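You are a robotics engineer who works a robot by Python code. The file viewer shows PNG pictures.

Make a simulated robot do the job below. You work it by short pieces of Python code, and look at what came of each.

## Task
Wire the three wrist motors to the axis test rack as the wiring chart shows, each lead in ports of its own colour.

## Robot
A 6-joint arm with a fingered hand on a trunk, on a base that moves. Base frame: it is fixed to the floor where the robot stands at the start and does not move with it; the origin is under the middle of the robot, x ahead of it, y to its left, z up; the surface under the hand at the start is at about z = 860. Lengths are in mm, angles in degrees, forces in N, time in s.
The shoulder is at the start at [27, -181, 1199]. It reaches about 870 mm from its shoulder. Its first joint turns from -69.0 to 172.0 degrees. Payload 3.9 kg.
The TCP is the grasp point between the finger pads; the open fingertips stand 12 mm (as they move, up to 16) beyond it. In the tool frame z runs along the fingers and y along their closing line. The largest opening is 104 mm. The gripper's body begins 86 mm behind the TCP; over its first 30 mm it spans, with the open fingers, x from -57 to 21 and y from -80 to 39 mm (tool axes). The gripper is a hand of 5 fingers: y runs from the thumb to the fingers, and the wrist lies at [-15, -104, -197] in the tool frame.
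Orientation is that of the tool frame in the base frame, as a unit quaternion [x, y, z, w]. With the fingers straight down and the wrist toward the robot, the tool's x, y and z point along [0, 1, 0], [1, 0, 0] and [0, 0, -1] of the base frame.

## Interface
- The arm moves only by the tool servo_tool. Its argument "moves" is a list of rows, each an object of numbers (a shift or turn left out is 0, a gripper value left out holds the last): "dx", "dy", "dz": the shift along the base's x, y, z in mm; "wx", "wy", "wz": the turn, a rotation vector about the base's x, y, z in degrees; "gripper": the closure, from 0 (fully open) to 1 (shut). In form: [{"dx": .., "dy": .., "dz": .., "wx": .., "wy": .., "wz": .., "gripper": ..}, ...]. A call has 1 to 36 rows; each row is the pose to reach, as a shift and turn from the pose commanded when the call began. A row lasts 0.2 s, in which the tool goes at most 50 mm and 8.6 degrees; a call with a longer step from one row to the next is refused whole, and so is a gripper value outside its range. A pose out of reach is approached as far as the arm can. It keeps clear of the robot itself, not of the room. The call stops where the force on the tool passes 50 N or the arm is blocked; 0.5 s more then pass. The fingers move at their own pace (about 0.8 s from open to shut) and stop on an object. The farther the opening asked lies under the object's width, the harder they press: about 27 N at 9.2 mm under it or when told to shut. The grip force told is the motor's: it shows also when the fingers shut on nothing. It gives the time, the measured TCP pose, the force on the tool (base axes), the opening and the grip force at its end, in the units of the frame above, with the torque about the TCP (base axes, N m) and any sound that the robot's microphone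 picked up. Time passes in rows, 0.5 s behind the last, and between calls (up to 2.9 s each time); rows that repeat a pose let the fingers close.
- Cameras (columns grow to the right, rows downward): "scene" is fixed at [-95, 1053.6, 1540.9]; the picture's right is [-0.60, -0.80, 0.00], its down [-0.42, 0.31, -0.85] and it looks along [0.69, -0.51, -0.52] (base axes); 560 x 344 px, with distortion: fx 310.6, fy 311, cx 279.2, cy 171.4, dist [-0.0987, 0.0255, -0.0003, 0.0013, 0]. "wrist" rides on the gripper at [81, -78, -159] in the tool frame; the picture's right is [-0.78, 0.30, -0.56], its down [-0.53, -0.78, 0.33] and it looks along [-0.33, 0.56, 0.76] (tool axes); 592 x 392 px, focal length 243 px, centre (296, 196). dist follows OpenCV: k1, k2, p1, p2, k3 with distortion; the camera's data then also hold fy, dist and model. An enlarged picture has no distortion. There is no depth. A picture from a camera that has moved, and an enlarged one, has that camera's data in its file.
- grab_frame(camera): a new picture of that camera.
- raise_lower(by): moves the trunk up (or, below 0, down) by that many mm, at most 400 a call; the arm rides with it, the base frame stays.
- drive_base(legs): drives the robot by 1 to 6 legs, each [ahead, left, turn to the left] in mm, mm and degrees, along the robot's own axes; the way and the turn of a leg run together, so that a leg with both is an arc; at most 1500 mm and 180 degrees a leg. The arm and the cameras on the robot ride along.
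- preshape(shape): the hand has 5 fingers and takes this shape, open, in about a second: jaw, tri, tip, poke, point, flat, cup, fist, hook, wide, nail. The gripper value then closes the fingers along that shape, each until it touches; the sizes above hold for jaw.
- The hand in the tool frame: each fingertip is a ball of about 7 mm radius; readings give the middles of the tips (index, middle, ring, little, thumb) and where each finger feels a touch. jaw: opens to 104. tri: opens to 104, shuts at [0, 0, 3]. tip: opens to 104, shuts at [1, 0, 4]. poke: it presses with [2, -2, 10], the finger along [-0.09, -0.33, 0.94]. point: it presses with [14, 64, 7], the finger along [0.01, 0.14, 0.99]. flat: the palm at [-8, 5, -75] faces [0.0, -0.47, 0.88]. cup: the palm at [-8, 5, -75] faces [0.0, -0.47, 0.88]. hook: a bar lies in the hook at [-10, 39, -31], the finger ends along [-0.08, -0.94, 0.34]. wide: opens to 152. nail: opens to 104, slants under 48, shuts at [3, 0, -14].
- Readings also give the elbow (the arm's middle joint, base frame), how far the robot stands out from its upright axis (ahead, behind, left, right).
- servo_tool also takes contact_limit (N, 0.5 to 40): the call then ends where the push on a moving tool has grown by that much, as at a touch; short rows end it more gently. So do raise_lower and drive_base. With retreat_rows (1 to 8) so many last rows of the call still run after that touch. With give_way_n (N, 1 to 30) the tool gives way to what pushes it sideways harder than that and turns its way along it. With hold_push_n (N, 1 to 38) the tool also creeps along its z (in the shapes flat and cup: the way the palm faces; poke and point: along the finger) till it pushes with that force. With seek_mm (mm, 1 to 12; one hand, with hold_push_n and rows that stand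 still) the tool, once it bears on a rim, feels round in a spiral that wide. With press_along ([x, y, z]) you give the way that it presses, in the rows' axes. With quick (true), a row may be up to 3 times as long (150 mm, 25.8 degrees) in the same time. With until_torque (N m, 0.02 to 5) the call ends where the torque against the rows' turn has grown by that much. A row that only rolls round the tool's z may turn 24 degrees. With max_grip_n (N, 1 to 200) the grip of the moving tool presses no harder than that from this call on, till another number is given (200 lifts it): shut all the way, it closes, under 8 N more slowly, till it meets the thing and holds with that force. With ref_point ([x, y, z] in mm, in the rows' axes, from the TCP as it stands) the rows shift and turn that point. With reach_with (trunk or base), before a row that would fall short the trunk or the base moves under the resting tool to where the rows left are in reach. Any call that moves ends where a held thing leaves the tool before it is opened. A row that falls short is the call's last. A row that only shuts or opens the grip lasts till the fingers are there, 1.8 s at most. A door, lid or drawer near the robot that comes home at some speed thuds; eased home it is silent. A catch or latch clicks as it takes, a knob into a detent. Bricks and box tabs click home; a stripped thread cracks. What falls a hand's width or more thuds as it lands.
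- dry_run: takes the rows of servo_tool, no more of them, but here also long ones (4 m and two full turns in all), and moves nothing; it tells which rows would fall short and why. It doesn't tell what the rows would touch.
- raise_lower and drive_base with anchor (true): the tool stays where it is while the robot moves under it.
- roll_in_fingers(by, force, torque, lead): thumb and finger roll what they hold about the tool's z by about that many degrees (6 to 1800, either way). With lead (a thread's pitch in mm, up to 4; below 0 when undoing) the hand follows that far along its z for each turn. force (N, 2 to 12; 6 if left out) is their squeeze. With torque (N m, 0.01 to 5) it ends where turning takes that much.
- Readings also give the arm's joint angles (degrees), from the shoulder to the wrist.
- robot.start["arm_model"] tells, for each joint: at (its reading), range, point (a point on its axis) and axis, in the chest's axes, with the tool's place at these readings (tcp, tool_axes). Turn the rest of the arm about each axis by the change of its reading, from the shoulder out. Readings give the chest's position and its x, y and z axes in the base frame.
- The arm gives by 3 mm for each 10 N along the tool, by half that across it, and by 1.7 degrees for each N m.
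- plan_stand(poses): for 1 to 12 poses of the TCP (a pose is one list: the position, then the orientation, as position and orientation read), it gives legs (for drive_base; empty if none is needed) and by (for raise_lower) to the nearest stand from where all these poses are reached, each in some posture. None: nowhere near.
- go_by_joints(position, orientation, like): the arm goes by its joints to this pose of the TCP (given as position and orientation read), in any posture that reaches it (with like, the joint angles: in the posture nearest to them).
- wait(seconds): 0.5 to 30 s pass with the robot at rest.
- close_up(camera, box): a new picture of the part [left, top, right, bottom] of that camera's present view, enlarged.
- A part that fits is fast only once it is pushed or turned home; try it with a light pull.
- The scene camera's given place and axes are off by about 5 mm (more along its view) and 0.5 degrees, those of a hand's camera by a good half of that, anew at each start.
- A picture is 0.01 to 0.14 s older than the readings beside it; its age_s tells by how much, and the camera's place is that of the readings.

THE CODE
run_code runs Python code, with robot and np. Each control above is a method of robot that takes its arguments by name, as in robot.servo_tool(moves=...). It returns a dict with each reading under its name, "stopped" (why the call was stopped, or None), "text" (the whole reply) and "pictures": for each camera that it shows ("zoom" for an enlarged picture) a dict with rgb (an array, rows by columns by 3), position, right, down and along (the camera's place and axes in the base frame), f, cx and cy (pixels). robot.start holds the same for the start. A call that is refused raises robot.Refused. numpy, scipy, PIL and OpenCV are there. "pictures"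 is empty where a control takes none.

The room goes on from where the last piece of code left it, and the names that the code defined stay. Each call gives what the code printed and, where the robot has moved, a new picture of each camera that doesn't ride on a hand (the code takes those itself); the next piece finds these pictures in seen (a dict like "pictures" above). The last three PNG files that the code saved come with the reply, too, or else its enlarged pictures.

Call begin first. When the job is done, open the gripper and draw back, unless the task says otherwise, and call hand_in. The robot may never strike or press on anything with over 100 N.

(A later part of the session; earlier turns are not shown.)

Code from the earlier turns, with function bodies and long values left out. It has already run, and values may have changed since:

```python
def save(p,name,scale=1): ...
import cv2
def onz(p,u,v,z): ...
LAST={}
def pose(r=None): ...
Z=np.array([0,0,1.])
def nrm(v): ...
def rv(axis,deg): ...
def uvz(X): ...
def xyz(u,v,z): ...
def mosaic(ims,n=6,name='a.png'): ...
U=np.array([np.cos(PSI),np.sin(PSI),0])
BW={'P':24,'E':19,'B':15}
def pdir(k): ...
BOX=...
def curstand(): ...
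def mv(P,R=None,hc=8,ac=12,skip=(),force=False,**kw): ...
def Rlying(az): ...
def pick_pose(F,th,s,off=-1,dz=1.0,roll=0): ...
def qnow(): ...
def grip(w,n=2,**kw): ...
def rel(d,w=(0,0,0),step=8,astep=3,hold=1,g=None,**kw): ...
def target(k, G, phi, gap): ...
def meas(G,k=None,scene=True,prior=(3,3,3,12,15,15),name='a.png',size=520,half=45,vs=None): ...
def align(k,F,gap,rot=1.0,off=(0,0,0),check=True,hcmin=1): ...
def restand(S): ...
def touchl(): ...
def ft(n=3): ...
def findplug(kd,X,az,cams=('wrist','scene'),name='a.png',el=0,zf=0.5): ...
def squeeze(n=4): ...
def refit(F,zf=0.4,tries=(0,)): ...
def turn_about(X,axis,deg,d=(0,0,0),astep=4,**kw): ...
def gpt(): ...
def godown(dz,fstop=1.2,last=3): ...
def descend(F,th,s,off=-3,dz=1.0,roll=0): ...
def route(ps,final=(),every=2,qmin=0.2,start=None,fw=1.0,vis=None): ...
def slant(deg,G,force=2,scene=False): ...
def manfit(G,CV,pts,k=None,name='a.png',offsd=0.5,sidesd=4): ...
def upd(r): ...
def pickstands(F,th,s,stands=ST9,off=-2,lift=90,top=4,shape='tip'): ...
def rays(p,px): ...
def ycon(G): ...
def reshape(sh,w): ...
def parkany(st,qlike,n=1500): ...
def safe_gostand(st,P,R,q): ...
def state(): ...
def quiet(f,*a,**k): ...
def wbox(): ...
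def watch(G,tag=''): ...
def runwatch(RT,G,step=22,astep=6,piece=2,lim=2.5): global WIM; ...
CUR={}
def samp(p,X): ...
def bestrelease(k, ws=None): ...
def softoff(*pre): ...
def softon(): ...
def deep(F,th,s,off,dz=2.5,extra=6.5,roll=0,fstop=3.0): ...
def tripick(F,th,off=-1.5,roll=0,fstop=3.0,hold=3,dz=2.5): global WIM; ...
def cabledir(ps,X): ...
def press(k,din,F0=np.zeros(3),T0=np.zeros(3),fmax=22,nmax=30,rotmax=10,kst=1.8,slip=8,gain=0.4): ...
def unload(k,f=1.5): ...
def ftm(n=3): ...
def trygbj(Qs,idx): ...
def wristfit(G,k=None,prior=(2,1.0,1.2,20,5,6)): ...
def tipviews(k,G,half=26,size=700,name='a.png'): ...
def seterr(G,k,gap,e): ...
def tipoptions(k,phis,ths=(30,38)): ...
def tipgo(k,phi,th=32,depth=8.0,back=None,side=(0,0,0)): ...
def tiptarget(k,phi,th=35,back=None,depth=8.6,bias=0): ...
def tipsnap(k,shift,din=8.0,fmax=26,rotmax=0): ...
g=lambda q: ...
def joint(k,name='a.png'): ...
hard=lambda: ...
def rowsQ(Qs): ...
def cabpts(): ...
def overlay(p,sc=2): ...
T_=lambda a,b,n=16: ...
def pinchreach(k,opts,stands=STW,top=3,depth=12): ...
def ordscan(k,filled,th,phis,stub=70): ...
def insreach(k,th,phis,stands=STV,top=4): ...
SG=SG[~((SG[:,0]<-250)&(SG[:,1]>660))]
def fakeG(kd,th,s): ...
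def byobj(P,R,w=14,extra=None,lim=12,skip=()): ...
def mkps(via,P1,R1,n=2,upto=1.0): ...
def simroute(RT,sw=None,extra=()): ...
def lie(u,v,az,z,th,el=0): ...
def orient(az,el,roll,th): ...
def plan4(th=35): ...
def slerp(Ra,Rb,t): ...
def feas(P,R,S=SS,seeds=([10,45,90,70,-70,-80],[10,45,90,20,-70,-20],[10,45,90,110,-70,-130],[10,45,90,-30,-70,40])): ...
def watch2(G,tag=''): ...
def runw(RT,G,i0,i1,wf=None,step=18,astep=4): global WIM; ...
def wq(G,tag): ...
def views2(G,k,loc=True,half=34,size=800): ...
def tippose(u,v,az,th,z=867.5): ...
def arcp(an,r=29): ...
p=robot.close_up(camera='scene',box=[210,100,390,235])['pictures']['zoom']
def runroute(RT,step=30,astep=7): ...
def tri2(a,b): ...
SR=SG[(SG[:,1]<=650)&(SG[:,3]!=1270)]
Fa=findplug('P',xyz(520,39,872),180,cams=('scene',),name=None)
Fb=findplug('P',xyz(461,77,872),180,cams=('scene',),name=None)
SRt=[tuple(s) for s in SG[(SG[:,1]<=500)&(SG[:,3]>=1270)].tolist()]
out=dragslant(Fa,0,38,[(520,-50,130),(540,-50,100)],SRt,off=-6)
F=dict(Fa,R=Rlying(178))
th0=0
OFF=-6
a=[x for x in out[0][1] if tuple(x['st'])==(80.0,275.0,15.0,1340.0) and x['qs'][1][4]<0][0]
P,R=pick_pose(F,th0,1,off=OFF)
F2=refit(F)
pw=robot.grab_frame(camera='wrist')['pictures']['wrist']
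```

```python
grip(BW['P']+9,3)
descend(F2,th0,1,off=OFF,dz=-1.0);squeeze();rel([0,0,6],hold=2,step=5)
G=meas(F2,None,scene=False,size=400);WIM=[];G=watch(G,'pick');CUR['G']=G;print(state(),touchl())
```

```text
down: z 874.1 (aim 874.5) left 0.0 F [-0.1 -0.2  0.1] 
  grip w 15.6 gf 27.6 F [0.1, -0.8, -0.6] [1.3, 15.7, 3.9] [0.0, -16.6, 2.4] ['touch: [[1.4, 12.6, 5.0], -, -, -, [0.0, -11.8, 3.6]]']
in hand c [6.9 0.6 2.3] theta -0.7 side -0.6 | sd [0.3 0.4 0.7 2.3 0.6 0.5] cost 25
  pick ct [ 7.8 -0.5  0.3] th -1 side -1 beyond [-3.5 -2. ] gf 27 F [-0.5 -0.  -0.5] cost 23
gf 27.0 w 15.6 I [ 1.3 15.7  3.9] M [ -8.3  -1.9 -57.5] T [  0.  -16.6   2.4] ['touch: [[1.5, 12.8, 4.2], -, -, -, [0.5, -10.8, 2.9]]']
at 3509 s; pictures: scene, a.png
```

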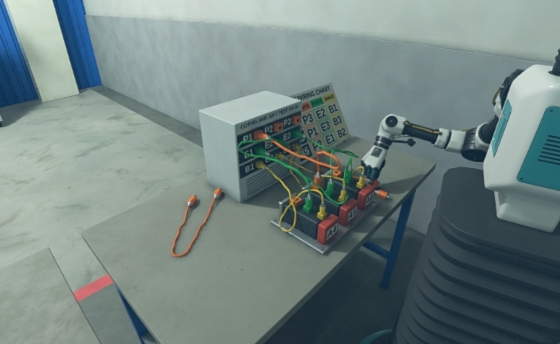

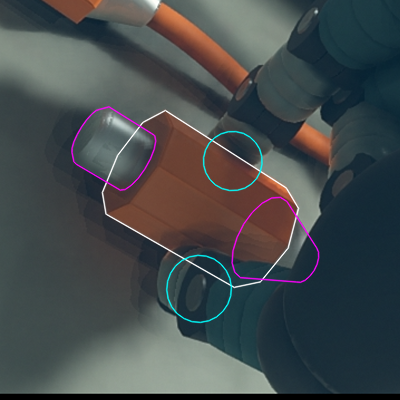

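```python
def lie(u,v,az,z,th):
    P,R=pick_pose(dict(kd=G['kd'],c=xyz(u,v,872),R=Rlying(az)),th,1,off=OFF,dz=-1);return P+Z*z,R
ps=[lie(500,-20,170,8,0),lie(470,-90,160,8,0),lie(445,-160,150,8,0),lie(440,-220,140,8,0)]
RT=route(ps,every=1);simroute(RT)
G=runpart(RT,G,0,4,step=14,astep=4,piece=1)
p=robot.close_up(camera='scene',box=[330,130,460,225])['pictures']['zoom'];pw=robot.grab_frame(camera='wrist')['pictures']['wrist'];mosaic([cv2.resize(pw['rgb'],(900,596)),cv2.resize(p['rgb'],(970,596))],name='a.png')
```

```text
route 1.68 path 0.70 final 1.43 [(1, [80.0, 275.0, 0.0, 1340.0])] [ -4.  60.  81.  95. -64. -69.]
 p0 arm (77.9, 'CA5E_16', 19) sv 0.23 mg 29 self 121 [-12.  58. 100.  90. -65. -66.]
sw1 arm (132.4, 'table', 19) sv 0.25 mg 19 self 50 [ 14.  28.  90.  64. -96. -73.]
 p1 arm (132.4, 'table', 19) sv 0.31 mg 19 self 50 [  5.  42.  92.  77. -83. -69.]
 p2 arm (132.4, 'table', 19) sv 0.25 mg 32 self 124 [ -3.  55.  89.  89. -70. -68.]
 p3 arm (132.4, 'table', 19) sv 0.21 mg 45 self 180 [ -4.  60.  81.  95. -64. -69.]
follow: hand 7 arm 82 self 121 sv 0.24 mg 29
  0 ct [ 8.1 -0.1  0.4] th -3 side -1 beyond [-3.1 -2. ] gf 27 F [-0.3  0.9 -0.1] cost 69
follow: hand 7 arm 132 self 47 sv 0.31 mg 19
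  1 ct [7.  0.2 1.6] th -1 side 1 beyond [-2.4 -0.9] gf 28 F [ 0.3  0.  -0.2] cost 46
follow: hand 8 arm 132 self 121 sv 0.25 mg 31
Traceback (most recent call last):
  File "code513", line 5, in <module>
    G=runpart(RT,G,0,4,step=14,astep=4,piece=1)
  File "code72", line 9, in followposes
    if I['hand'].min()<min(8,I['hand'][0]-3) or I['arm'].min()<12: raise RuntimeError('clearance')
                                                                   ^^^^^^^^^^^^^^^^^^^^^^^^^^^^^^^
RuntimeError: clearance
at 3517 s; pictures: scene, c.png
```

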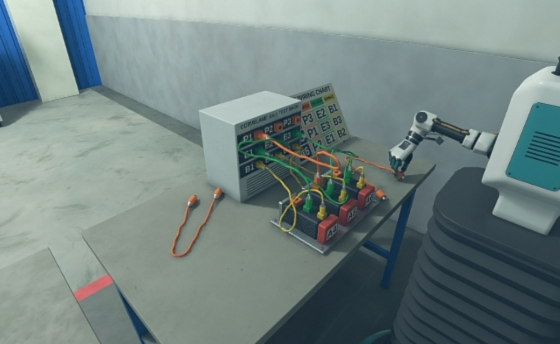

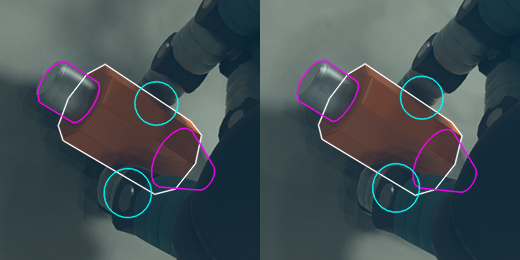

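```python
rel([0,0,4],hold=1);RT['ps']=[(p_+Z*4,r_) for p_,r_ in RT['ps']]
G=runpart(RT,G,2,4,step=14,astep=4,piece=1)
p=robot.close_up(camera='scene',box=[330,130,460,225])['pictures']['zoom'];pw=robot.grab_frame(camera='wrist')['pictures']['wrist'];mosaic([cv2.resize(pw['rgb'],(900,596)),cv2.resize(p['rgb'],(970,596))],name='a.png')
```

```text
follow: hand 12 arm 136 self 123 sv 0.25 mg 31
  2 ct [6.6 0.2 2.3] th -1 side -0 beyond [-1.7 -0.2] gf 27 F [-0.3 -0.4 -0.5] cost 56
follow: hand 11 arm 136 self 179 sv 0.22 mg 44
  3 ct [6.6 0.2 2.4] th -0 side -0 beyond [-1.7 -0.2] gf 28 F [ 1.5  1.4 -0.7] cost 39
at 3523 s; pictures: scene, c.png, a.png
```

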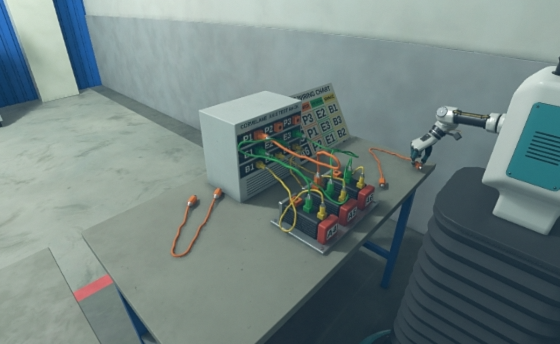

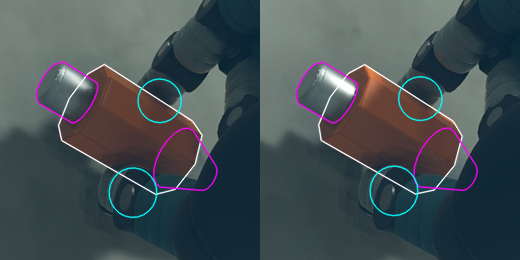

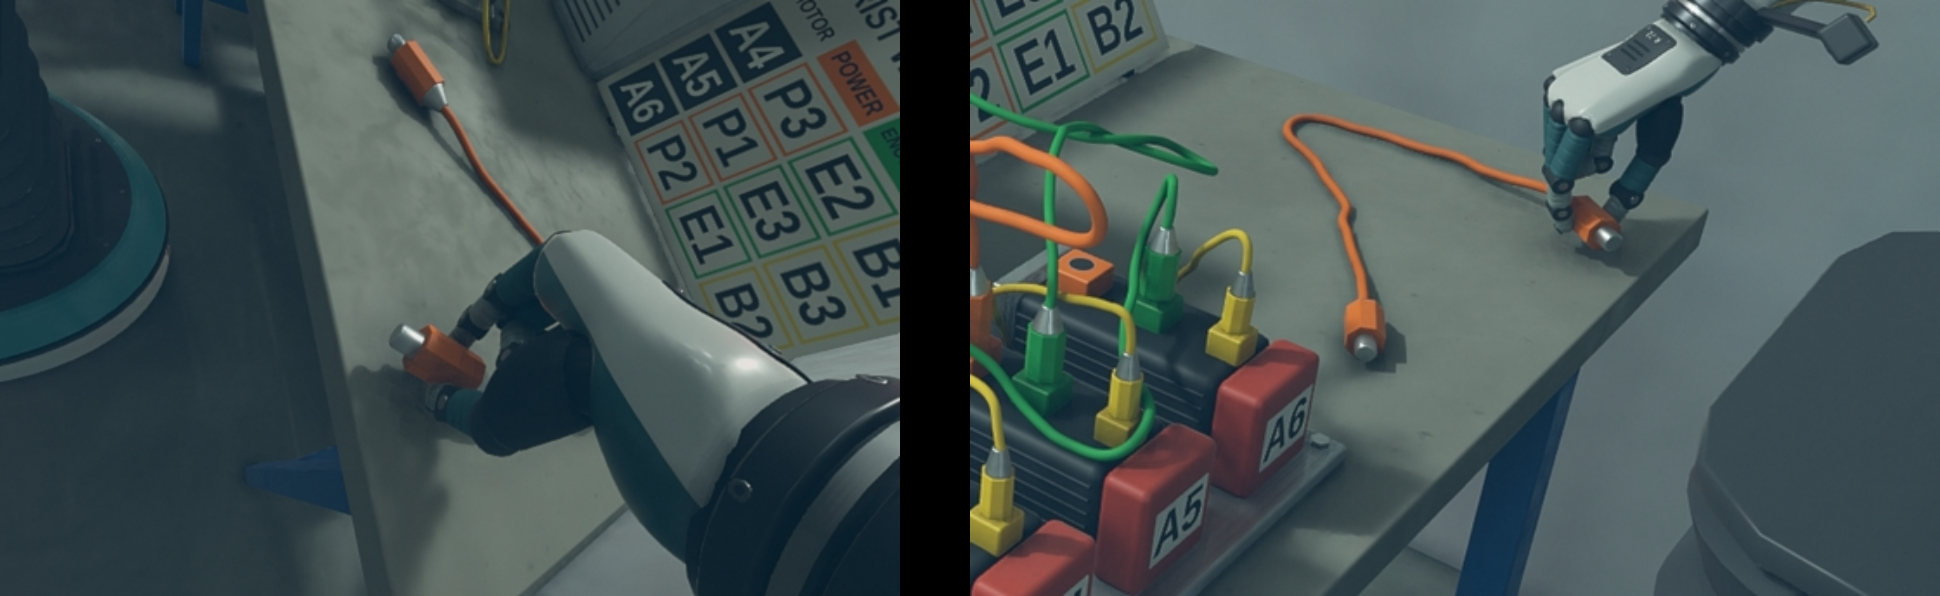

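```python
print(uvz(onz(p,(1297-900-70)*560/970,120*344/596,864)),uvz(onz(p,(1365-970)*560/970,325*344/596,872)))
for k_ in [k_ for k_ in BOX if k_.startswith('Lo3')]: BOX.pop(k_)
k='A6P';Gf=fakeG('P',40,1);phi=3;P_,R_=target(k,Gf,phi,75);print(uvz(P_))
R0_=lie(450,-200,130,0,40)[1]
ps=[lie(450,-200,130,8,0),lie(450,-200,130,0,20),lie(450,-200,130,0,40)]
L=[((465,-180,930),0.08),((490,-130,1000),0.3),((520,-50,1060),0.55),((560,40,1090),0.8),((595,120,1090),1)]
ps+=[(xyz(*p_),slerp(R0_,R_,t)) for p_,t in L]+[(P_,R_)]
print([byobj(p_,r_,w=17,lim=20) for p_,r_ in ps])
for gap in (50,25,5,-13): print(gap,byobj(*target(k,Gf,phi,gap),w=17,lim=15,skip=(k,)))
softoff('A5E','E1');RT=route(ps,[target(k,Gf,phi,-16)],every=1,vis=1);softon();simroute(RT,extra=[target(k,Gf,phi,-16)])
```

```text
[ 677. -218.  864.] [493.1  30.2 872. ]
[ 605.4  186.9 1071.4]
[{'table': (11.5, 'table', 0)}, {'table': (3.9, 'table', 0)}, {'table': (3.9, 'table', 8)}, {}, {}, {}, {}, {}, {'CA5E': (13.3, 'CA5E_7', 0)}]
50 {'CE1': (10.3, 'CE1_28', 11), 'CA5E': (-4.0, 'CA5E_7', 0)}
25 {'CE1': (-3.9, 'CE1_28', 11), 'CA5E': (5.6, 'CA5E_6', 2)}
5 {'CE1': (-9.1, 'CE1_29', 13), 'CA5E': (3.2, 'CA5E_6', 25)}
-13 {'CA6B': (6.1, 'CA6B_8', 13), 'CE1': (-9.1, 'CE1_29', 13), 'CA5E': (-4.8, 'CA5E_6', 31), 'plugA6E': (13.6, 'plugA6E', 5)}
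route 1.47 path 0.68 final 1.14 [(0, [80.0, 200.0, 0.0, 1340.0]), (6, [-40.0, 350.0, 15.0, 1340.0])] [ 15.  29.  96.  60. -58. -96.]
sw0 arm (135.4, 'table', 19) sv 0.22 mg 47 self 197 [-11.  59.  97.  88. -58. -55.]
 p0 arm (132.1, 'table', 19) sv 0.23 mg 41 self 167 [-14.  56. 103.  76. -53. -38.]
 p1 arm (110.0, 'table', 19) sv 0.25 mg 39 self 156 [  4.  48.  81.  88. -76. -45.]
 p2 arm (78.9, 'table', 19) sv 0.14 mg 17 self 125 [ 26.  40.  47.  86. -98. -52.]
 p3 arm (78.9, 'table', 19) sv 0.14 mg 17 self 125 [ 14.  47.  75.  96. -92. -41.]
 p4 arm (143.1, 'table', 19) sv 0.25 mg 23 self 152 [  8.  54. 101.  97. -79. -41.]
 p5 arm (228.8, 'table', 19) sv 0.24 mg 23 self 144 [ 10.  46. 121.  80. -78. -43.]
sw6 arm (269.5, 'CA5E_16', 19) sv 0.14 mg 26 self 164 [  8.  74.  79. 115. -68. -74.]
 p6 arm (226.1, 'CA5E_15', 19) sv 0.13 mg 45 self 222 [  6.  72.  99. 101. -52. -77.]
 p7 arm (158.4, 'CE1_29', 19) sv 0.15 mg 39 self 172 [ 13.  52. 105.  76. -57. -85.]
 p8 arm (110.2, 'CE1_29', 19) sv 0.27 mg 38 self 86 [ 19.  34. 105.  60. -66. -84.]
 p9 arm (39.9, 'CE1_29', 19) sv 0.35 mg 39 self 57 [ 15.  29.  96.  60. -58. -96.]
at 3523 s; pictures: none, as the robot has not moved
```

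```python
quiet(restand,dict(RT['sw'])[0]);print(curstand());mv(*RT['ps'][0],hc=2,step=10,astep=4,skip=('table',))
left=godown(12,fstop=1.2,last=7);print(left,LAST['mean force'],uvz(pose()[0]))
G=quiet(meas,G,None,scene=False,name=None);WIM=[]
G=slant(20,G,force=3);G=watch(G,'s1');G=slant(21,G,force=3);G=watch(G,'s2');print(state(),touchl())
G=meas(G,None,scene=True,size=400,name=None);mosaic([cv2.resize(i,(400,400)) for i in WIM]+G['ims'],name='a.png')
```

```text
(np.float64(83.21152950237425), np.float64(200.83149991441957), np.float64(-0.008693742036932406), 1343.9)
2 [-0.19, -0.59, 3.2] [ 453.1 -206.4  873.4]
  slanted F [-0.18, -0.14, 1.36] gf 3.2
in hand c [ 7.1 -0.5  4.5] theta 19.8 side -2.4 | sd [0.1 0.3 0.6 5.5 0.8 0.5] cost 6
[ 447.7 -202.4  870.6] (132.4, 0.2)
  s1 ct [ 7.7 -1.2  3.1] th 20 side -2 beyond [-4.1 -3.1] gf 3 F [0.3 1.4 0.6] cost 7
  slanted F [1.2, -0.8, 3.5] gf 2.9
in hand c [ 7.3 -0.3  6.6] theta 38.3 side -6.0 | sd [0.3 0.3 0.6 3.7 1.  0.6] cost 6
[ 450.1 -202.2  871.4] (135.9, 2.8)
  s2 ct [ 7.9 -0.8  5.4] th 38 side -6 beyond [-4.2 -2.7] gf 3 F [ 1.  -1.   3.5] cost 5
gf 2.9 w 17.5 I [ 0.  16.5  4.6] M [ -8.3  -2.7 -53.9] T [  0.2 -18.2   2.8] ['touch: [[0.1, 11.8, 4.0], -, -, -, [-2.0, -15.9, 6.0]]']
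in hand c [ 7.3 -0.4  6.2] theta 39.5 side -5.1 | sd [0.1 0.2 0.5 1.7 0.4 0.3] cost 37
at 3543 s; pictures: scene, a.png
```

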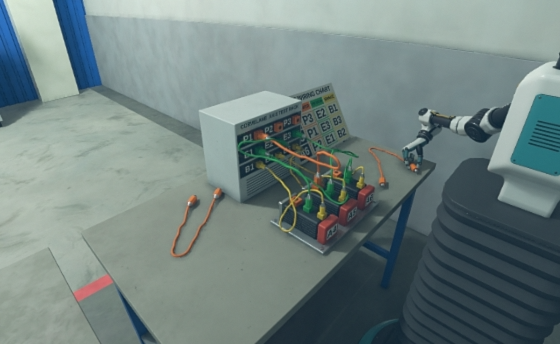

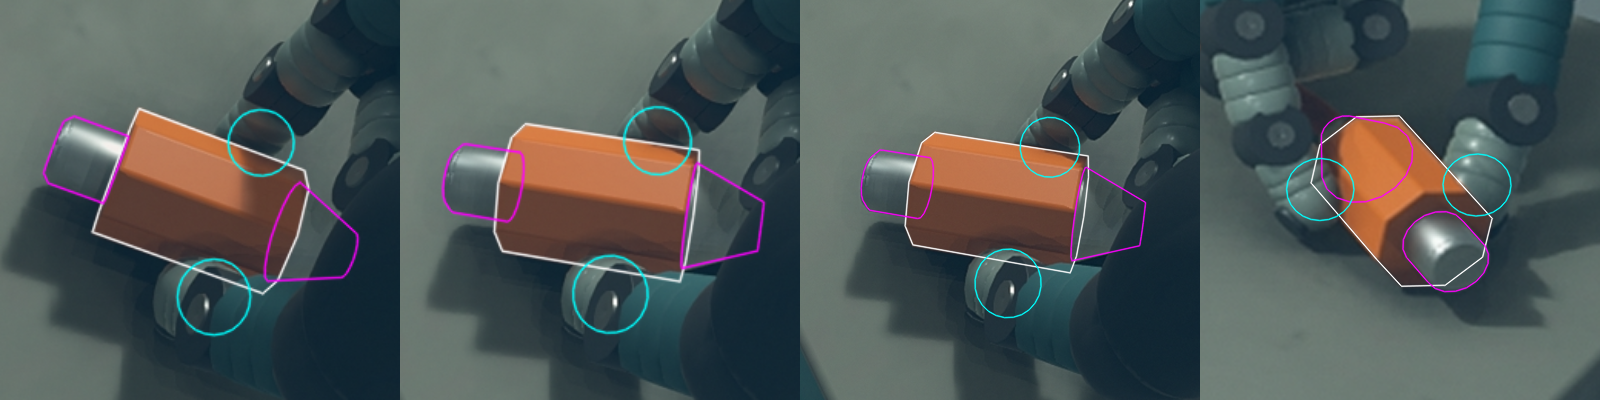

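```python
WIM=[];rel([0,0,1],hold=1)
upd(robot.servo_tool(moves=[{'gripper':1}]*4,max_grip_n=27));upd(robot.wait(seconds=1.0));G=watch(G,'tight');print(state(),touchl())
rel([0,0,12],step=4,hold=2);G=watch(G,'lift');print(state(),touchl())
P_,R_=target(k,G,phi,75);R0_=pose()[1]
ps=[(xyz(*p_),slerp(R0_,R_,t)) for p_,t in L]+[(P_,R_)]
softoff('A5E','E1');RT=route(ps,[target(k,G,phi,-16)],every=1,vis=1);softon()
G=runpart(RT,G,0,3,step=18,astep=5,piece=1)
p=robot.close_up(camera='scene',box=[310,110,460,215])['pictures']['zoom'];save(p,'a.png',2)
```

```text
tight ct [7.8 0.2 5.3] th 38 side -6 beyond [-3.6 -3.3] gf 27 F [0.2 0.6 0. ] cost 6
gf 27.2 w 15.0 I [ 0.  16.   3.8] M [ -9.9  -2.1 -59. ] T [ -0.4 -15.7   3.1] ['touch: [[0.3, 13.1, 4.2], -, -, -, [0.1, -11.3, 2.4]]']
  lift ct [7.8 0.2 5.2] th 37 side -6 beyond [-3.6 -3.3] gf 27 F [ 0.3  0.2 -0.2] cost 5
gf 26.8 w 15.0 I [ 0.  16.   3.8] M [ -9.9  -2.1 -59. ] T [ -0.4 -15.7   3.1] ['touch: [[0.4, 12.5, 4.1], -, -, -, [-0.2, -11.0, 3.9]]']
route 1.62 path 0.70 final 1.10 [(3, [-40.0, 350.0, 15.0, 1340.0])] [  13.   31.   94.   69.  -52. -100.]
follow: hand 14 arm 91 self 130 sv 0.15 mg 16
  0 ct [7.9 0.2 5.1] th 34 side -5 beyond [-3.3 -3. ] gf 27 F [-0.3 -0.5 -0.8] cost 19
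follow: hand 58 arm 142 self 149 sv 0.24 mg 23
  1 ct [7.6 0.2 4.6] th 33 side -3 beyond [-3.5 -3.1] gf 27 F [-0.4 -1.1 -0.6] cost 75
follow: hand 122 arm 226 self 155 sv 0.23 mg 24
  2 ct [6.9 0.  4.3] th 34 side -5 beyond [-3.5 -3.6] gf 27 F [ 0.7 -0.7 -1.5] cost 63
at 3557 s; pictures: scene, c.png, a.png
```

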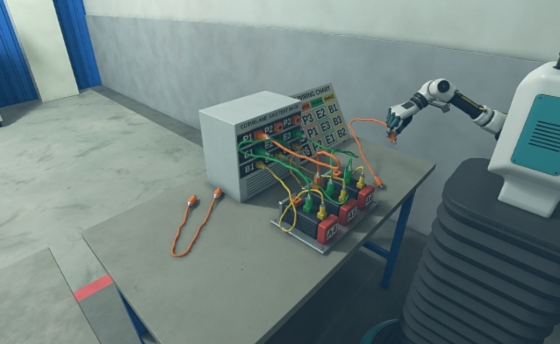

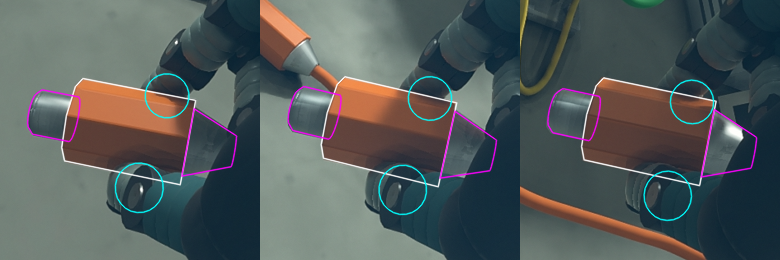

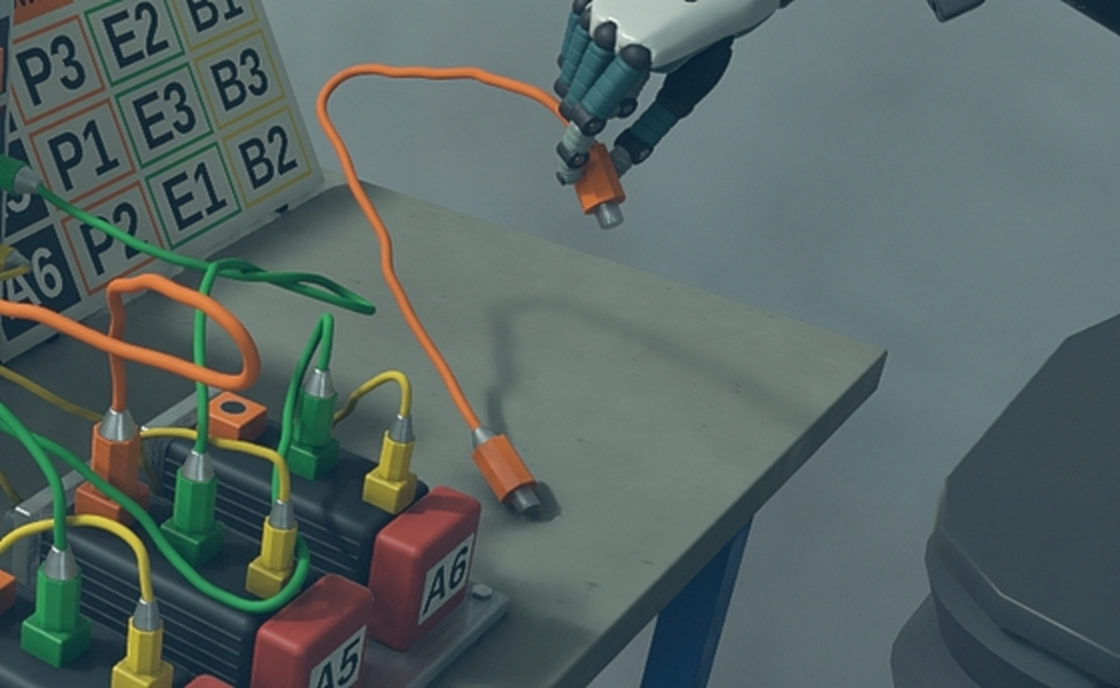

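```python
G=runpart(RT,G,3,5,step=18,astep=5,piece=1);print(curstand(),qnow())
p=robot.close_up(camera='scene',box=[290,100,440,205])['pictures']['zoom'];save(p,'a.png',2)
```

```text
follow: hand 71 arm 224 self 223 sv 0.14 mg 46
  3 ct [7.6 0.1 3.9] th 28 side -4 beyond [-3.5 -3. ] gf 27 F [ 0.2 -0.5 -0.1] cost 7
follow: hand 32 arm 156 self 177 sv 0.13 mg 41
  4 ct [7.9 0.1 4.3] th 25 side -5 beyond [-2.9 -2.4] gf 27 F [-0.1  0.  -0.2] cost 14
(np.float64(-44.157382529587906), np.float64(346.1054832968349), np.float64(15.091306257963069), 1343.7) [ 10.1  54.8 103.8  84.  -47.9 -88.8]
at 3570 s; pictures: scene, c.png, a.png
```

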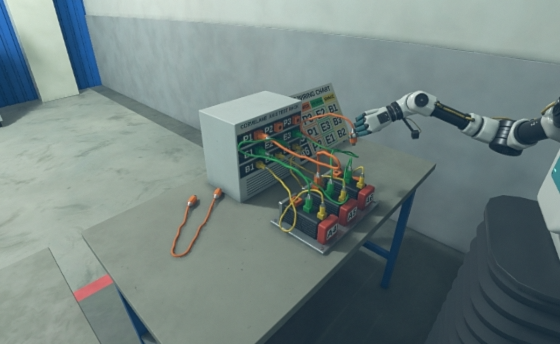

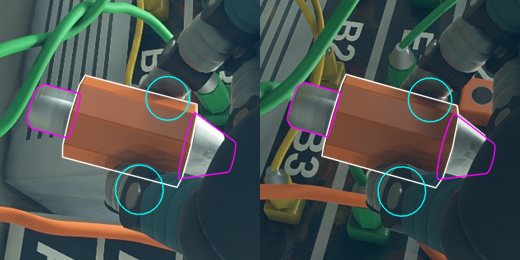

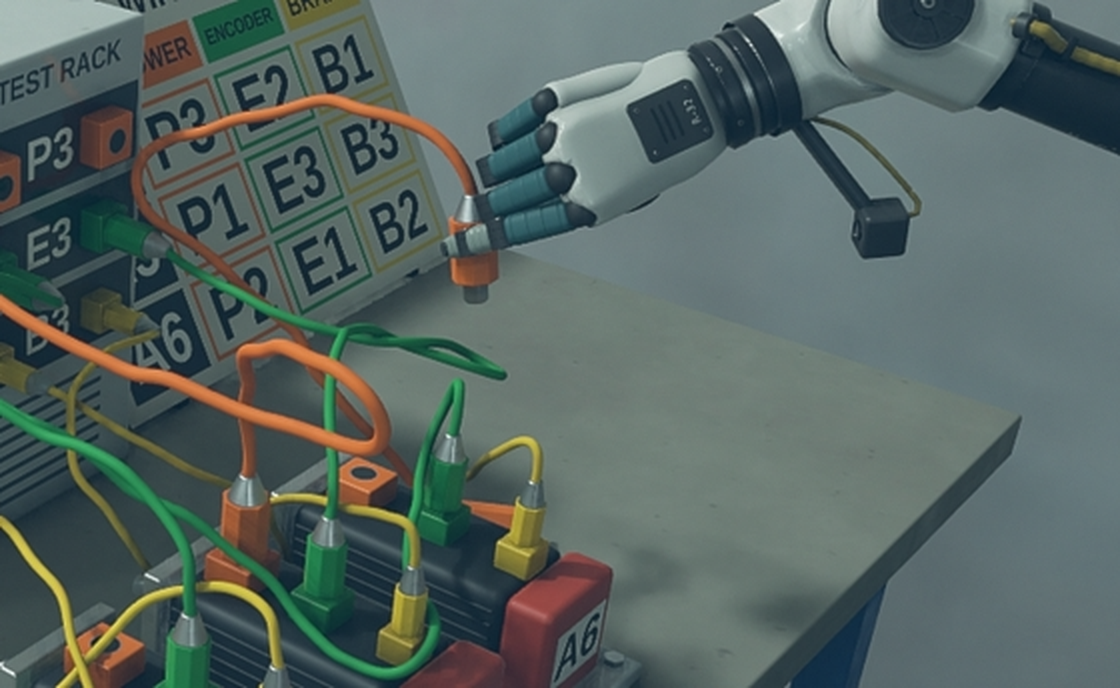

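```python
for th in (15,20,25):
    for ph in (-5,3,10): print(th,ph,{a_:b_[0] for a_,b_ in byobj(*target(k,fakeG('P',th,1),ph,-6),w=17,lim=15,skip=(k,)).items()})
phi=3;softoff('A5E','E1','A6B');WIM=[]
P_,R_=target(k,G,phi,75);mv(P_-U*4,R_,step=25,astep=6)
P_,R_=target(k,G,phi,22);r=mv(P_-U*2,R_,step=20,astep=6,hc=2);print(r['stopped'],uvz(LAST['force']),state())
G=watch(G,'22');G,CV=views2(G,k,half=42)
```

```text
15 -5 {'CA6B': -16.6, 'CE1': -8.4, 'CA5E': 12.1, 'plugA6B': -1.8, 'plugA6E': 1.3}
15 3 {'CA6B': -17.0, 'CE1': -9.2, 'plugA6B': -3.9, 'plugA6E': 1.0}
15 10 {'CA6B': -17.8, 'CE1': -12.7, 'plugA6B': -4.1, 'plugA6E': 1.0}
20 -5 {'CA6B': -10.5, 'CE1': -10.6, 'CA5E': 8.5, 'plugA6B': 7.0, 'plugA6E': 5.1}
20 3 {'CA6B': -9.8, 'CE1': -11.5, 'CA5E': 12.5, 'plugA6B': 4.3, 'plugA6E': 4.7}
20 10 {'CA6B': -13.4, 'CE1': -9.8, 'plugA6B': 4.1, 'plugA6E': 3.7}
25 -5 {'CA6B': -7.9, 'CE1': -12.6, 'CA5E': 3.5, 'plugA6E': 7.2}
25 3 {'CA6B': -1.7, 'CE1': -11.0, 'CA5E': 7.5, 'plugA6B': 12.4, 'plugA6E': 8.5}
25 10 {'CA6B': -5.5, 'CE1': -12.3, 'CA5E': 10.9, 'plugA6B': 12.2, 'plugA6E': 4.5}
None [-0.6 -0.8 -1.7] gf 26.6 w 14.9 I [ 0.  16.   3.8] M [ -9.9  -2.1 -59. ] T [  0.  -15.    2.4]
  22 ct [7.7 0.5 5.8] th 23 side -6 beyond [-1.2  0.1] gf 27 F [-0.6 -0.8 -1.7] cost 274
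  loc [] tcp shift [0. 0. 0.] sd [9. 9. 9.] rms 0.00
  view 0 {'top': [743.0, 496.0], 'base': [618.0, 461.0], 'face': [290.0, 369.0], 'tip': [169.0, 336.0]} port [-34. 317.]
  view 1 {'top': [418.0, 75.0], 'base': [411.0, 196.0], 'face': [394.0, 500.0], 'tip': [388.0, 608.0]} port [368. 759.]
  predicted gap 20.8 err [-2.2  2.9  0. ]
at 3573 s; pictures: scene, a.png
```

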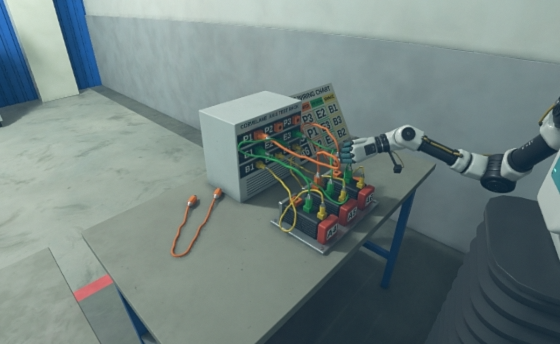

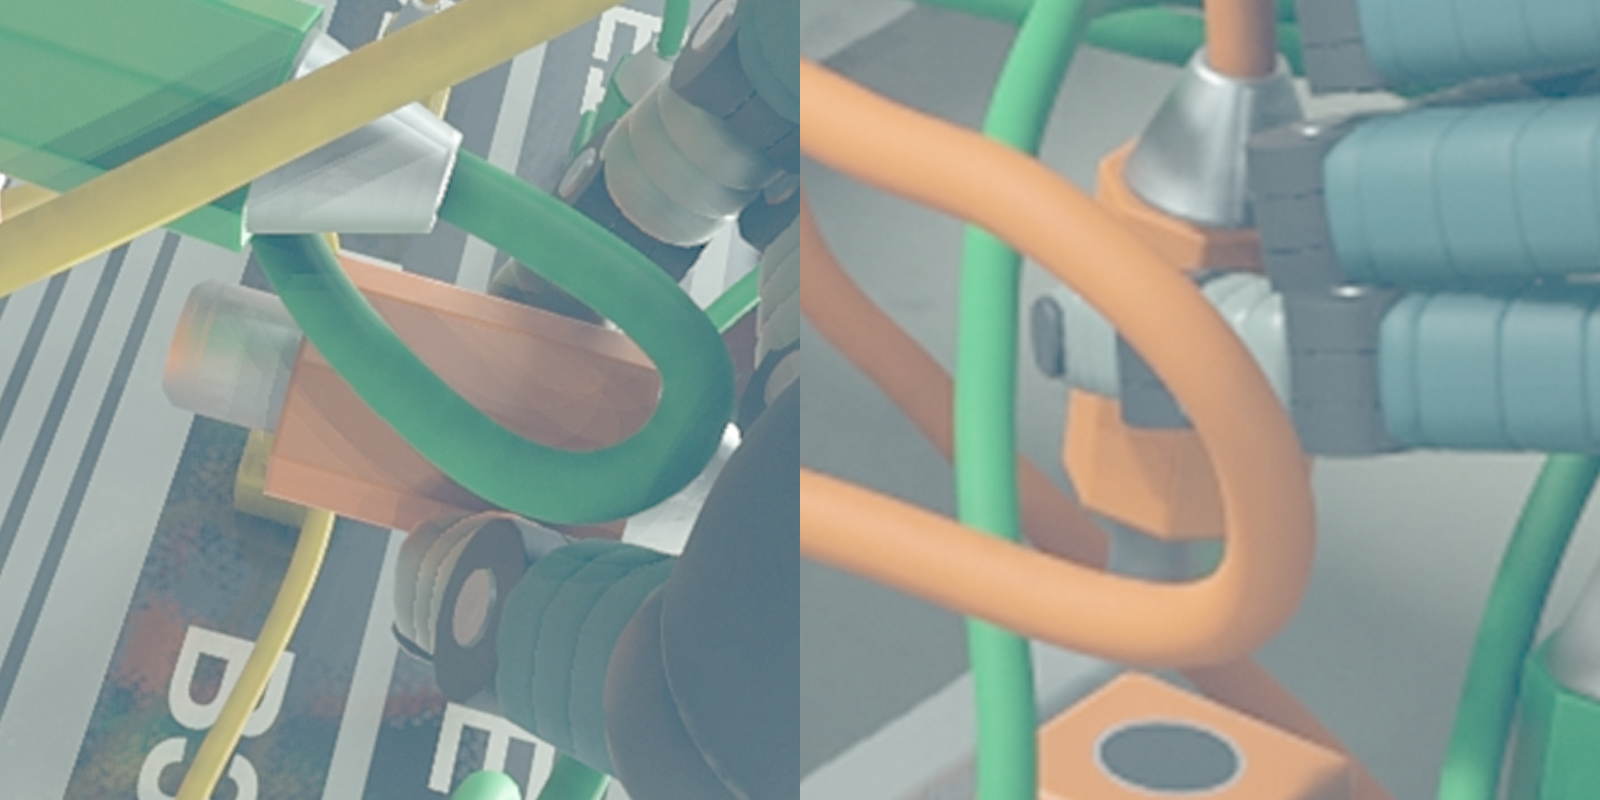

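```python
G=manfit(G,CV,[(0,'tip',180,344,0.4),(0,'face',300,373,0.5),(0,'base',630,458,1.0),(1,'top',441,60,0.4),(1,'base',423,177,0.8),(1,'face',383,478,0.8),(1,'tip',366,588,1.0)],k,sidesd=15,offsd=2.0,name='c.png')
align(k,G,5,hcmin=-3);print(state(),uvz(LAST['mean force']));G,CV=views2(G,k,half=42)
```

```text
in hand c [6.6 0.8 5.5] theta 27.2 side -5.2 | sd [1.2 1.4 1.  0.8 0.9] cost 0
  tip-port uvz [ 0.5  3.3 22.8] axis [   3.    0. -100.] tilt 1.6
   res [ 0.1 -0.2 -0.   0.2  0.1  0.2 -0.1  0.1  0.1  0.3 -0.1  0.1  0.1 -0.4] off [ 0.2 -0.4  0.9]
  align turn 1.6 shift [  0.6  -3.3 -17.7] | home: hand (4.7, 'plugA6E', 20) arm 57 mg 47 sv 0.24
gf 26.7 w 14.9 I [ 0.  16.   3.8] M [ -9.1  -2.1 -59.3] T [  0.  -15.    2.4] [ 0.5 -1.2  1.7]
  loc ['P3'] tcp shift [-0.5  1.   0.7] sd [1.  1.2 1.4] rms 0.01
  view 0 {'top': [750.0, 491.0], 'base': [621.0, 457.0], 'face': [289.0, 371.0], 'tip': [170.0, 340.0]} port [116. 328.]
  view 1 {'top': [437.0, 80.0], 'base': [423.0, 199.0], 'face': [389.0, 499.0], 'tip': [376.0, 604.0]} port [371. 650.]
  predicted gap 5.7 err [-0.1  0.2  0. ]
at 3574 s; pictures: scene, c.png, a.png
```

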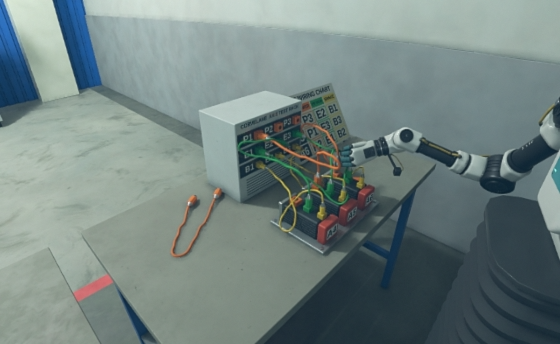

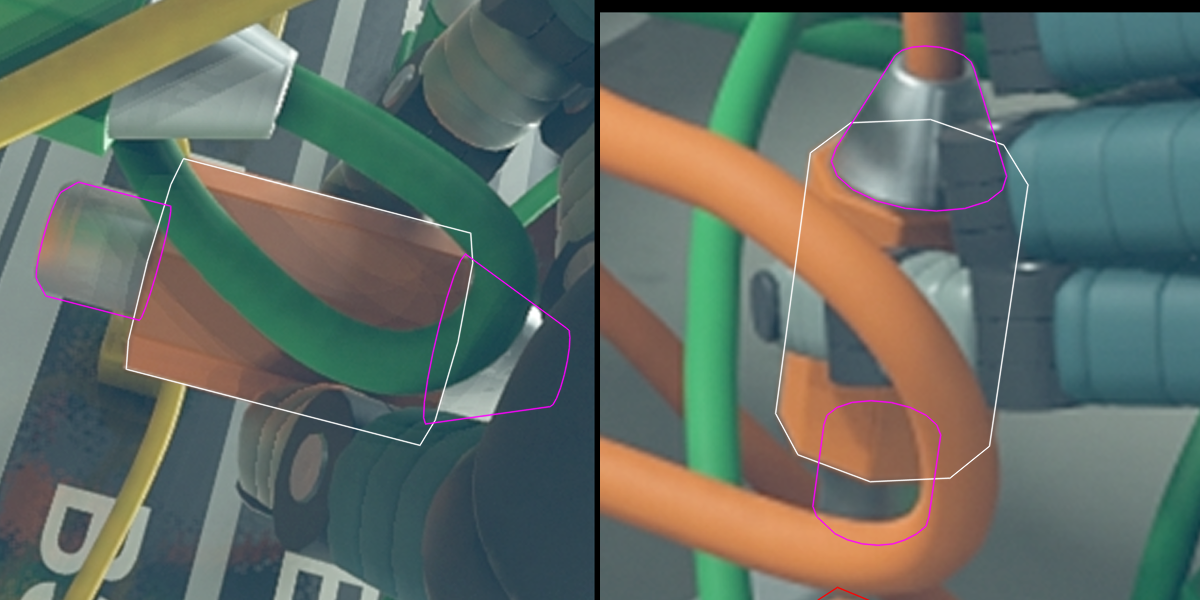

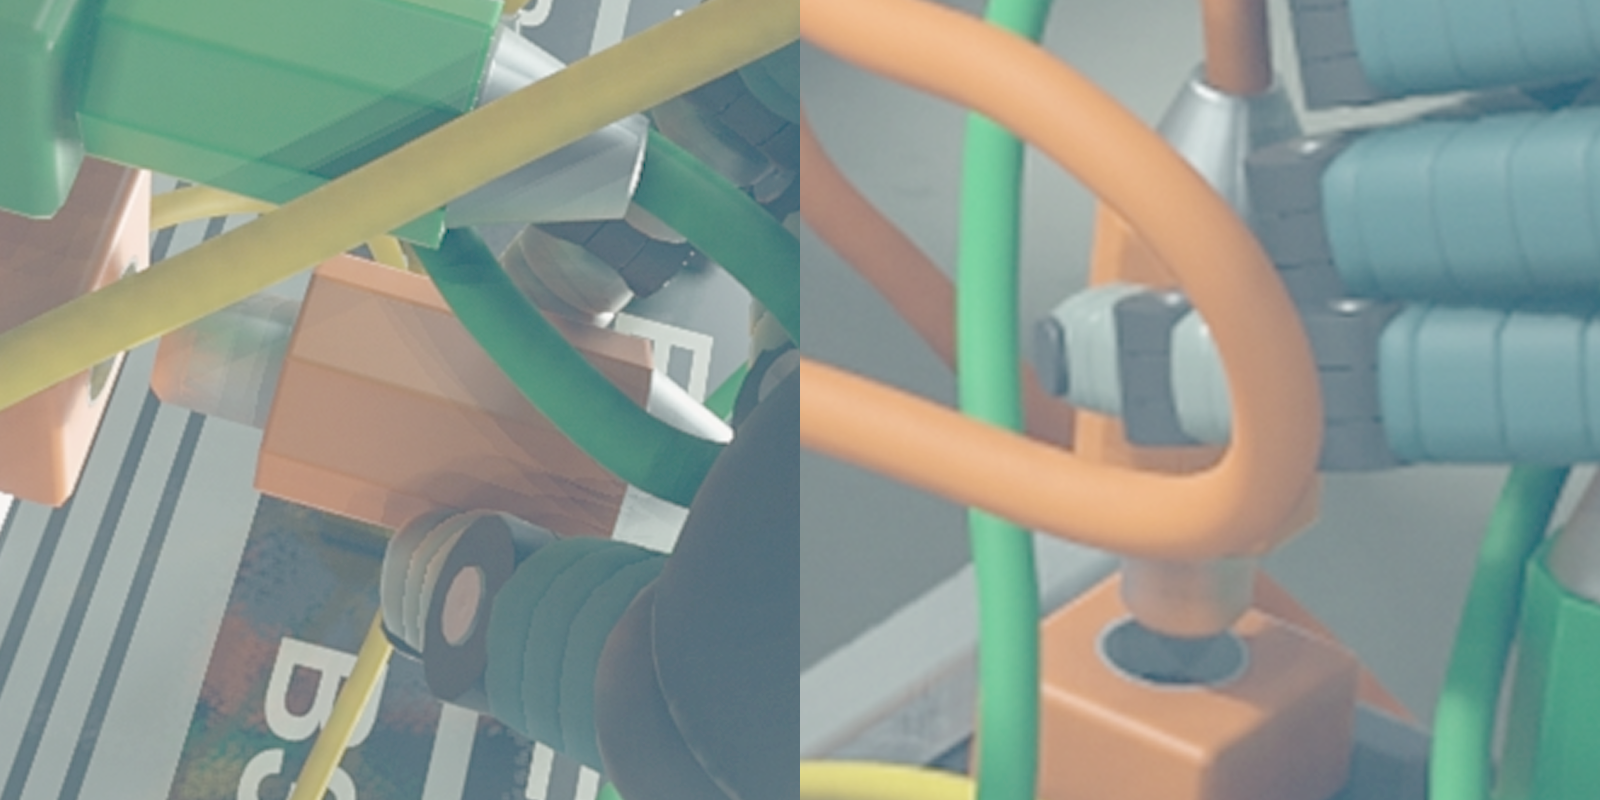

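```python
G=manfit(G,CV,[(0,'tip',171,341,0.4),(0,'face',292,367,0.4),(0,'base',634,452,1.0),(1,'top',438,79,0.4),(1,'tip',386.5,603,0.3)],k,sidesd=15,offsd=1.5,name=None)
de,F0,T0=enter(k,G,frim=4.5);print(de,touchl())
G_,CV=views2(G,k,loc=False,half=42)
```

```text
in hand c [6.8 0.9 4.4] theta 26.7 side -6.1 | sd [0.9 1.  0.8 0.5 0.7] cost 1
  tip-port uvz [-1.1 -0.2  6.2] axis [  -0.   -2. -100.] tilt 1.1
   res [ 0.1 -0.5  0.2  0.5 -0.8 -0.   0.   0.3  0.  -0.2] off [0.3 0.2 0.1]
  base [ 0.8 -1.3  3. ]
  -1.0 in -1.4 Fax  0.6 Fy -0.9 Fa  0.3 gf 28 w 14.9 x [ 0.  -8.2  0. ] 
   0.5 in -0.1 Fax  0.9 Fy -1.4 Fa  0.2 gf 27 w 14.9 x [ 0.  -8.2  0. ] 
   2.0 in  1.3 Fax  1.1 Fy -1.2 Fa  0.2 gf 27 w 14.9 x [ 0.  -8.2  0. ] 
   3.5 in  2.7 Fax  1.3 Fy  0.1 Fa -0.1 gf 27 w 15.0 x [ 0.  -8.2  0. ] 
   4.4 in  3.7 Fax  1.2 Fy  0.8 Fa -0.1 gf 27 w 15.0 x [ 0.  -8.5  0. ] 
   5.9 in  4.4 Fax  2.4 Fy  0.6 Fa -0.1 gf 27 w 15.0 x [ 0.  -8.5  0. ] 
   6.8 in  4.7 Fax  3.3 Fy  0.6 Fa -0.2 gf 27 w 15.0 x [ 0.  -8.5  0. ] 
   7.7 in  5.0 Fax  4.3 Fy  0.2 Fa  0.1 gf 27 w 15.0 x [ 0.  -8.5  0. ] 
   8.6 in  5.8 Fax  4.5 Fy -0.1 Fa  0.0 gf 27 w 15.0 x [ 0.  -8.3  0. ] 
   9.5 in  6.6 Fax  4.7 Fy  0.3 Fa  0.7 gf 27 w 15.0 x [ 0.  -8.3  0. ] 
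  10.4 in  7.1 Fax  5.3 Fy  0.3 Fa  0.2 gf 27 w 15.0 x [ 0.  -8.3  0. ] 
  11.3 in  7.3 Fax  6.4 Fy  0.3 Fa  1.1 gf 27 w 15.0 x [ 0.  -8.3  0. ] 
  12.2 in  8.0 Fax  6.7 Fy  0.1 Fa -0.6 gf 28 w 15.0 x [ 0.  -8.3  0. ] 
  13.1 in  7.9 Fax  8.4 Fy -0.4 Fa  0.9 gf 27 w 15.0 x [ 0.  -8.3 -1.9] 
7.856250000000003 ['touch: [[-0.1, 12.6, 4.1], -, -, -, [-1.0, -11.2, 3.3]]']
  view 0 {'top': [750.0, 487.0], 'base': [621.0, 455.0], 'face': [289.0, 372.0], 'tip': [168.0, 343.0]} port [230. 347.]
  view 1 {'top': [432.0, 83.0], 'base': [420.0, 201.0], 'face': [390.0, 498.0], 'tip': [380.0, 603.0]} port [387. 557.]
  predicted gap -6.3 err [ 0.8 -0.9  0. ]
at 3587 s; pictures: scene, a.png
```

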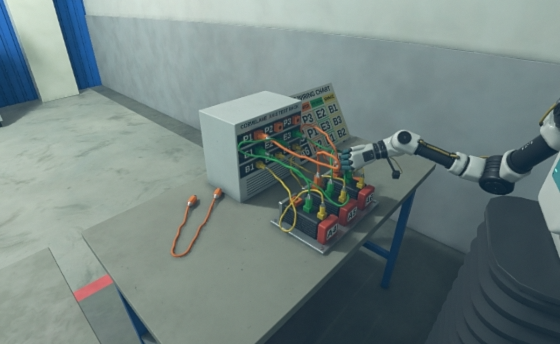

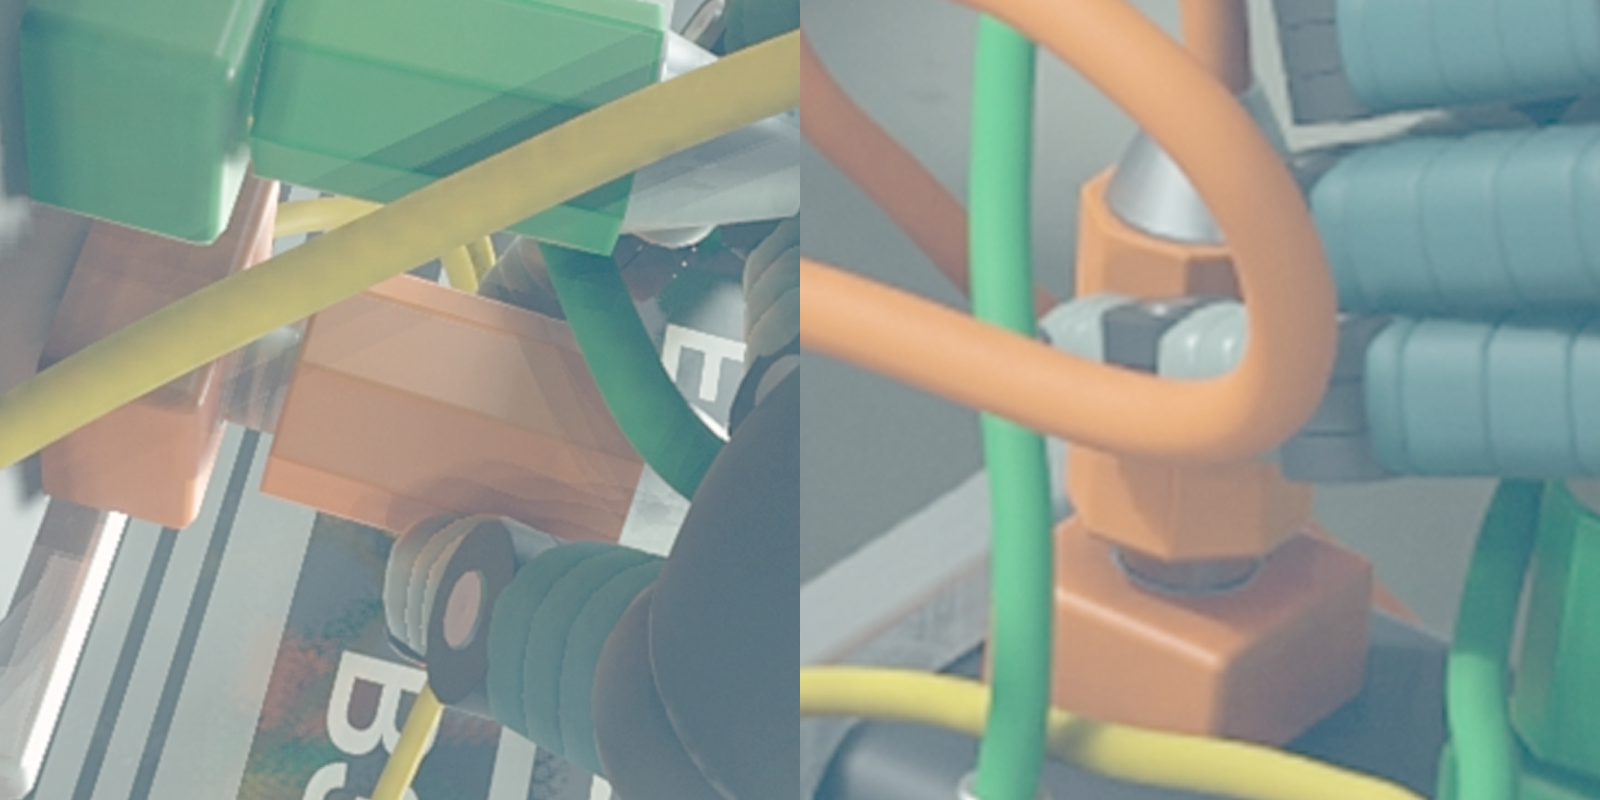

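```python
def pivot(k,deg,n=3):
    P,R=pose();d=pdir(k);y=nrm(R[:,1]-d*(R[:,1]@d));sg=1 if (rv(y,5)@R[:,2])@d>R[:,2]@d else -1
    X=gpt()+R[:,2]*1.0
    for i in range(n):
        turn_about(X,y,sg*deg/n,astep=2);Fm=np.array(LAST['mean force']);print('  pivot F',uvz(Fm),state())
rel(Z*2.5,hold=2);print(uvz(LAST['mean force']))
pivot(k,12)
G_,CV=views2(G,k,loc=False,half=42,size=600);print(byobj(*pose(),w=17,lim=15,skip=(k,)),ft(3))
```

```text
[ 1.4 -1.3  8.9]
  pivot F [1.3 0.2 6.4] gf 26.8 w 14.9 I [ 0.  16.   3.8] M [ -9.8  -2.2 -58.7] T [ -1.9 -14.5   3.4]
  pivot F [1.3 0.6 5.6] gf 26.9 w 14.9 I [ 0.  16.   3.8] M [ -9.8  -2.2 -58.7] T [ -1.9 -14.5   3.4]
  pivot F [0.7 0.1 4.3] gf 27.0 w 14.9 I [ 0.  16.   3.8] M [ -8.   -2.5 -59.2] T [ -1.9 -14.5   3.4]
  view 0 {'top': [563.0, 365.0], 'base': [466.0, 341.0], 'face': [217.0, 279.0], 'tip': [126.0, 257.0]} port [174. 287.]
  view 1 {'top': [276.0, 51.0], 'base': [285.0, 143.0], 'face': [308.0, 377.0], 'tip': [316.0, 460.0]} port [279. 408.]
  predicted gap -5.8 err [-6.8 -0.1  0. ]
{'plugA6E': (13.8, 'plugA6E', 5)} (array([1.1, 1.4, 4.9]), array([ 43.3, -60. , -70. ]))
at 3592 s; pictures: scene, a.png
```

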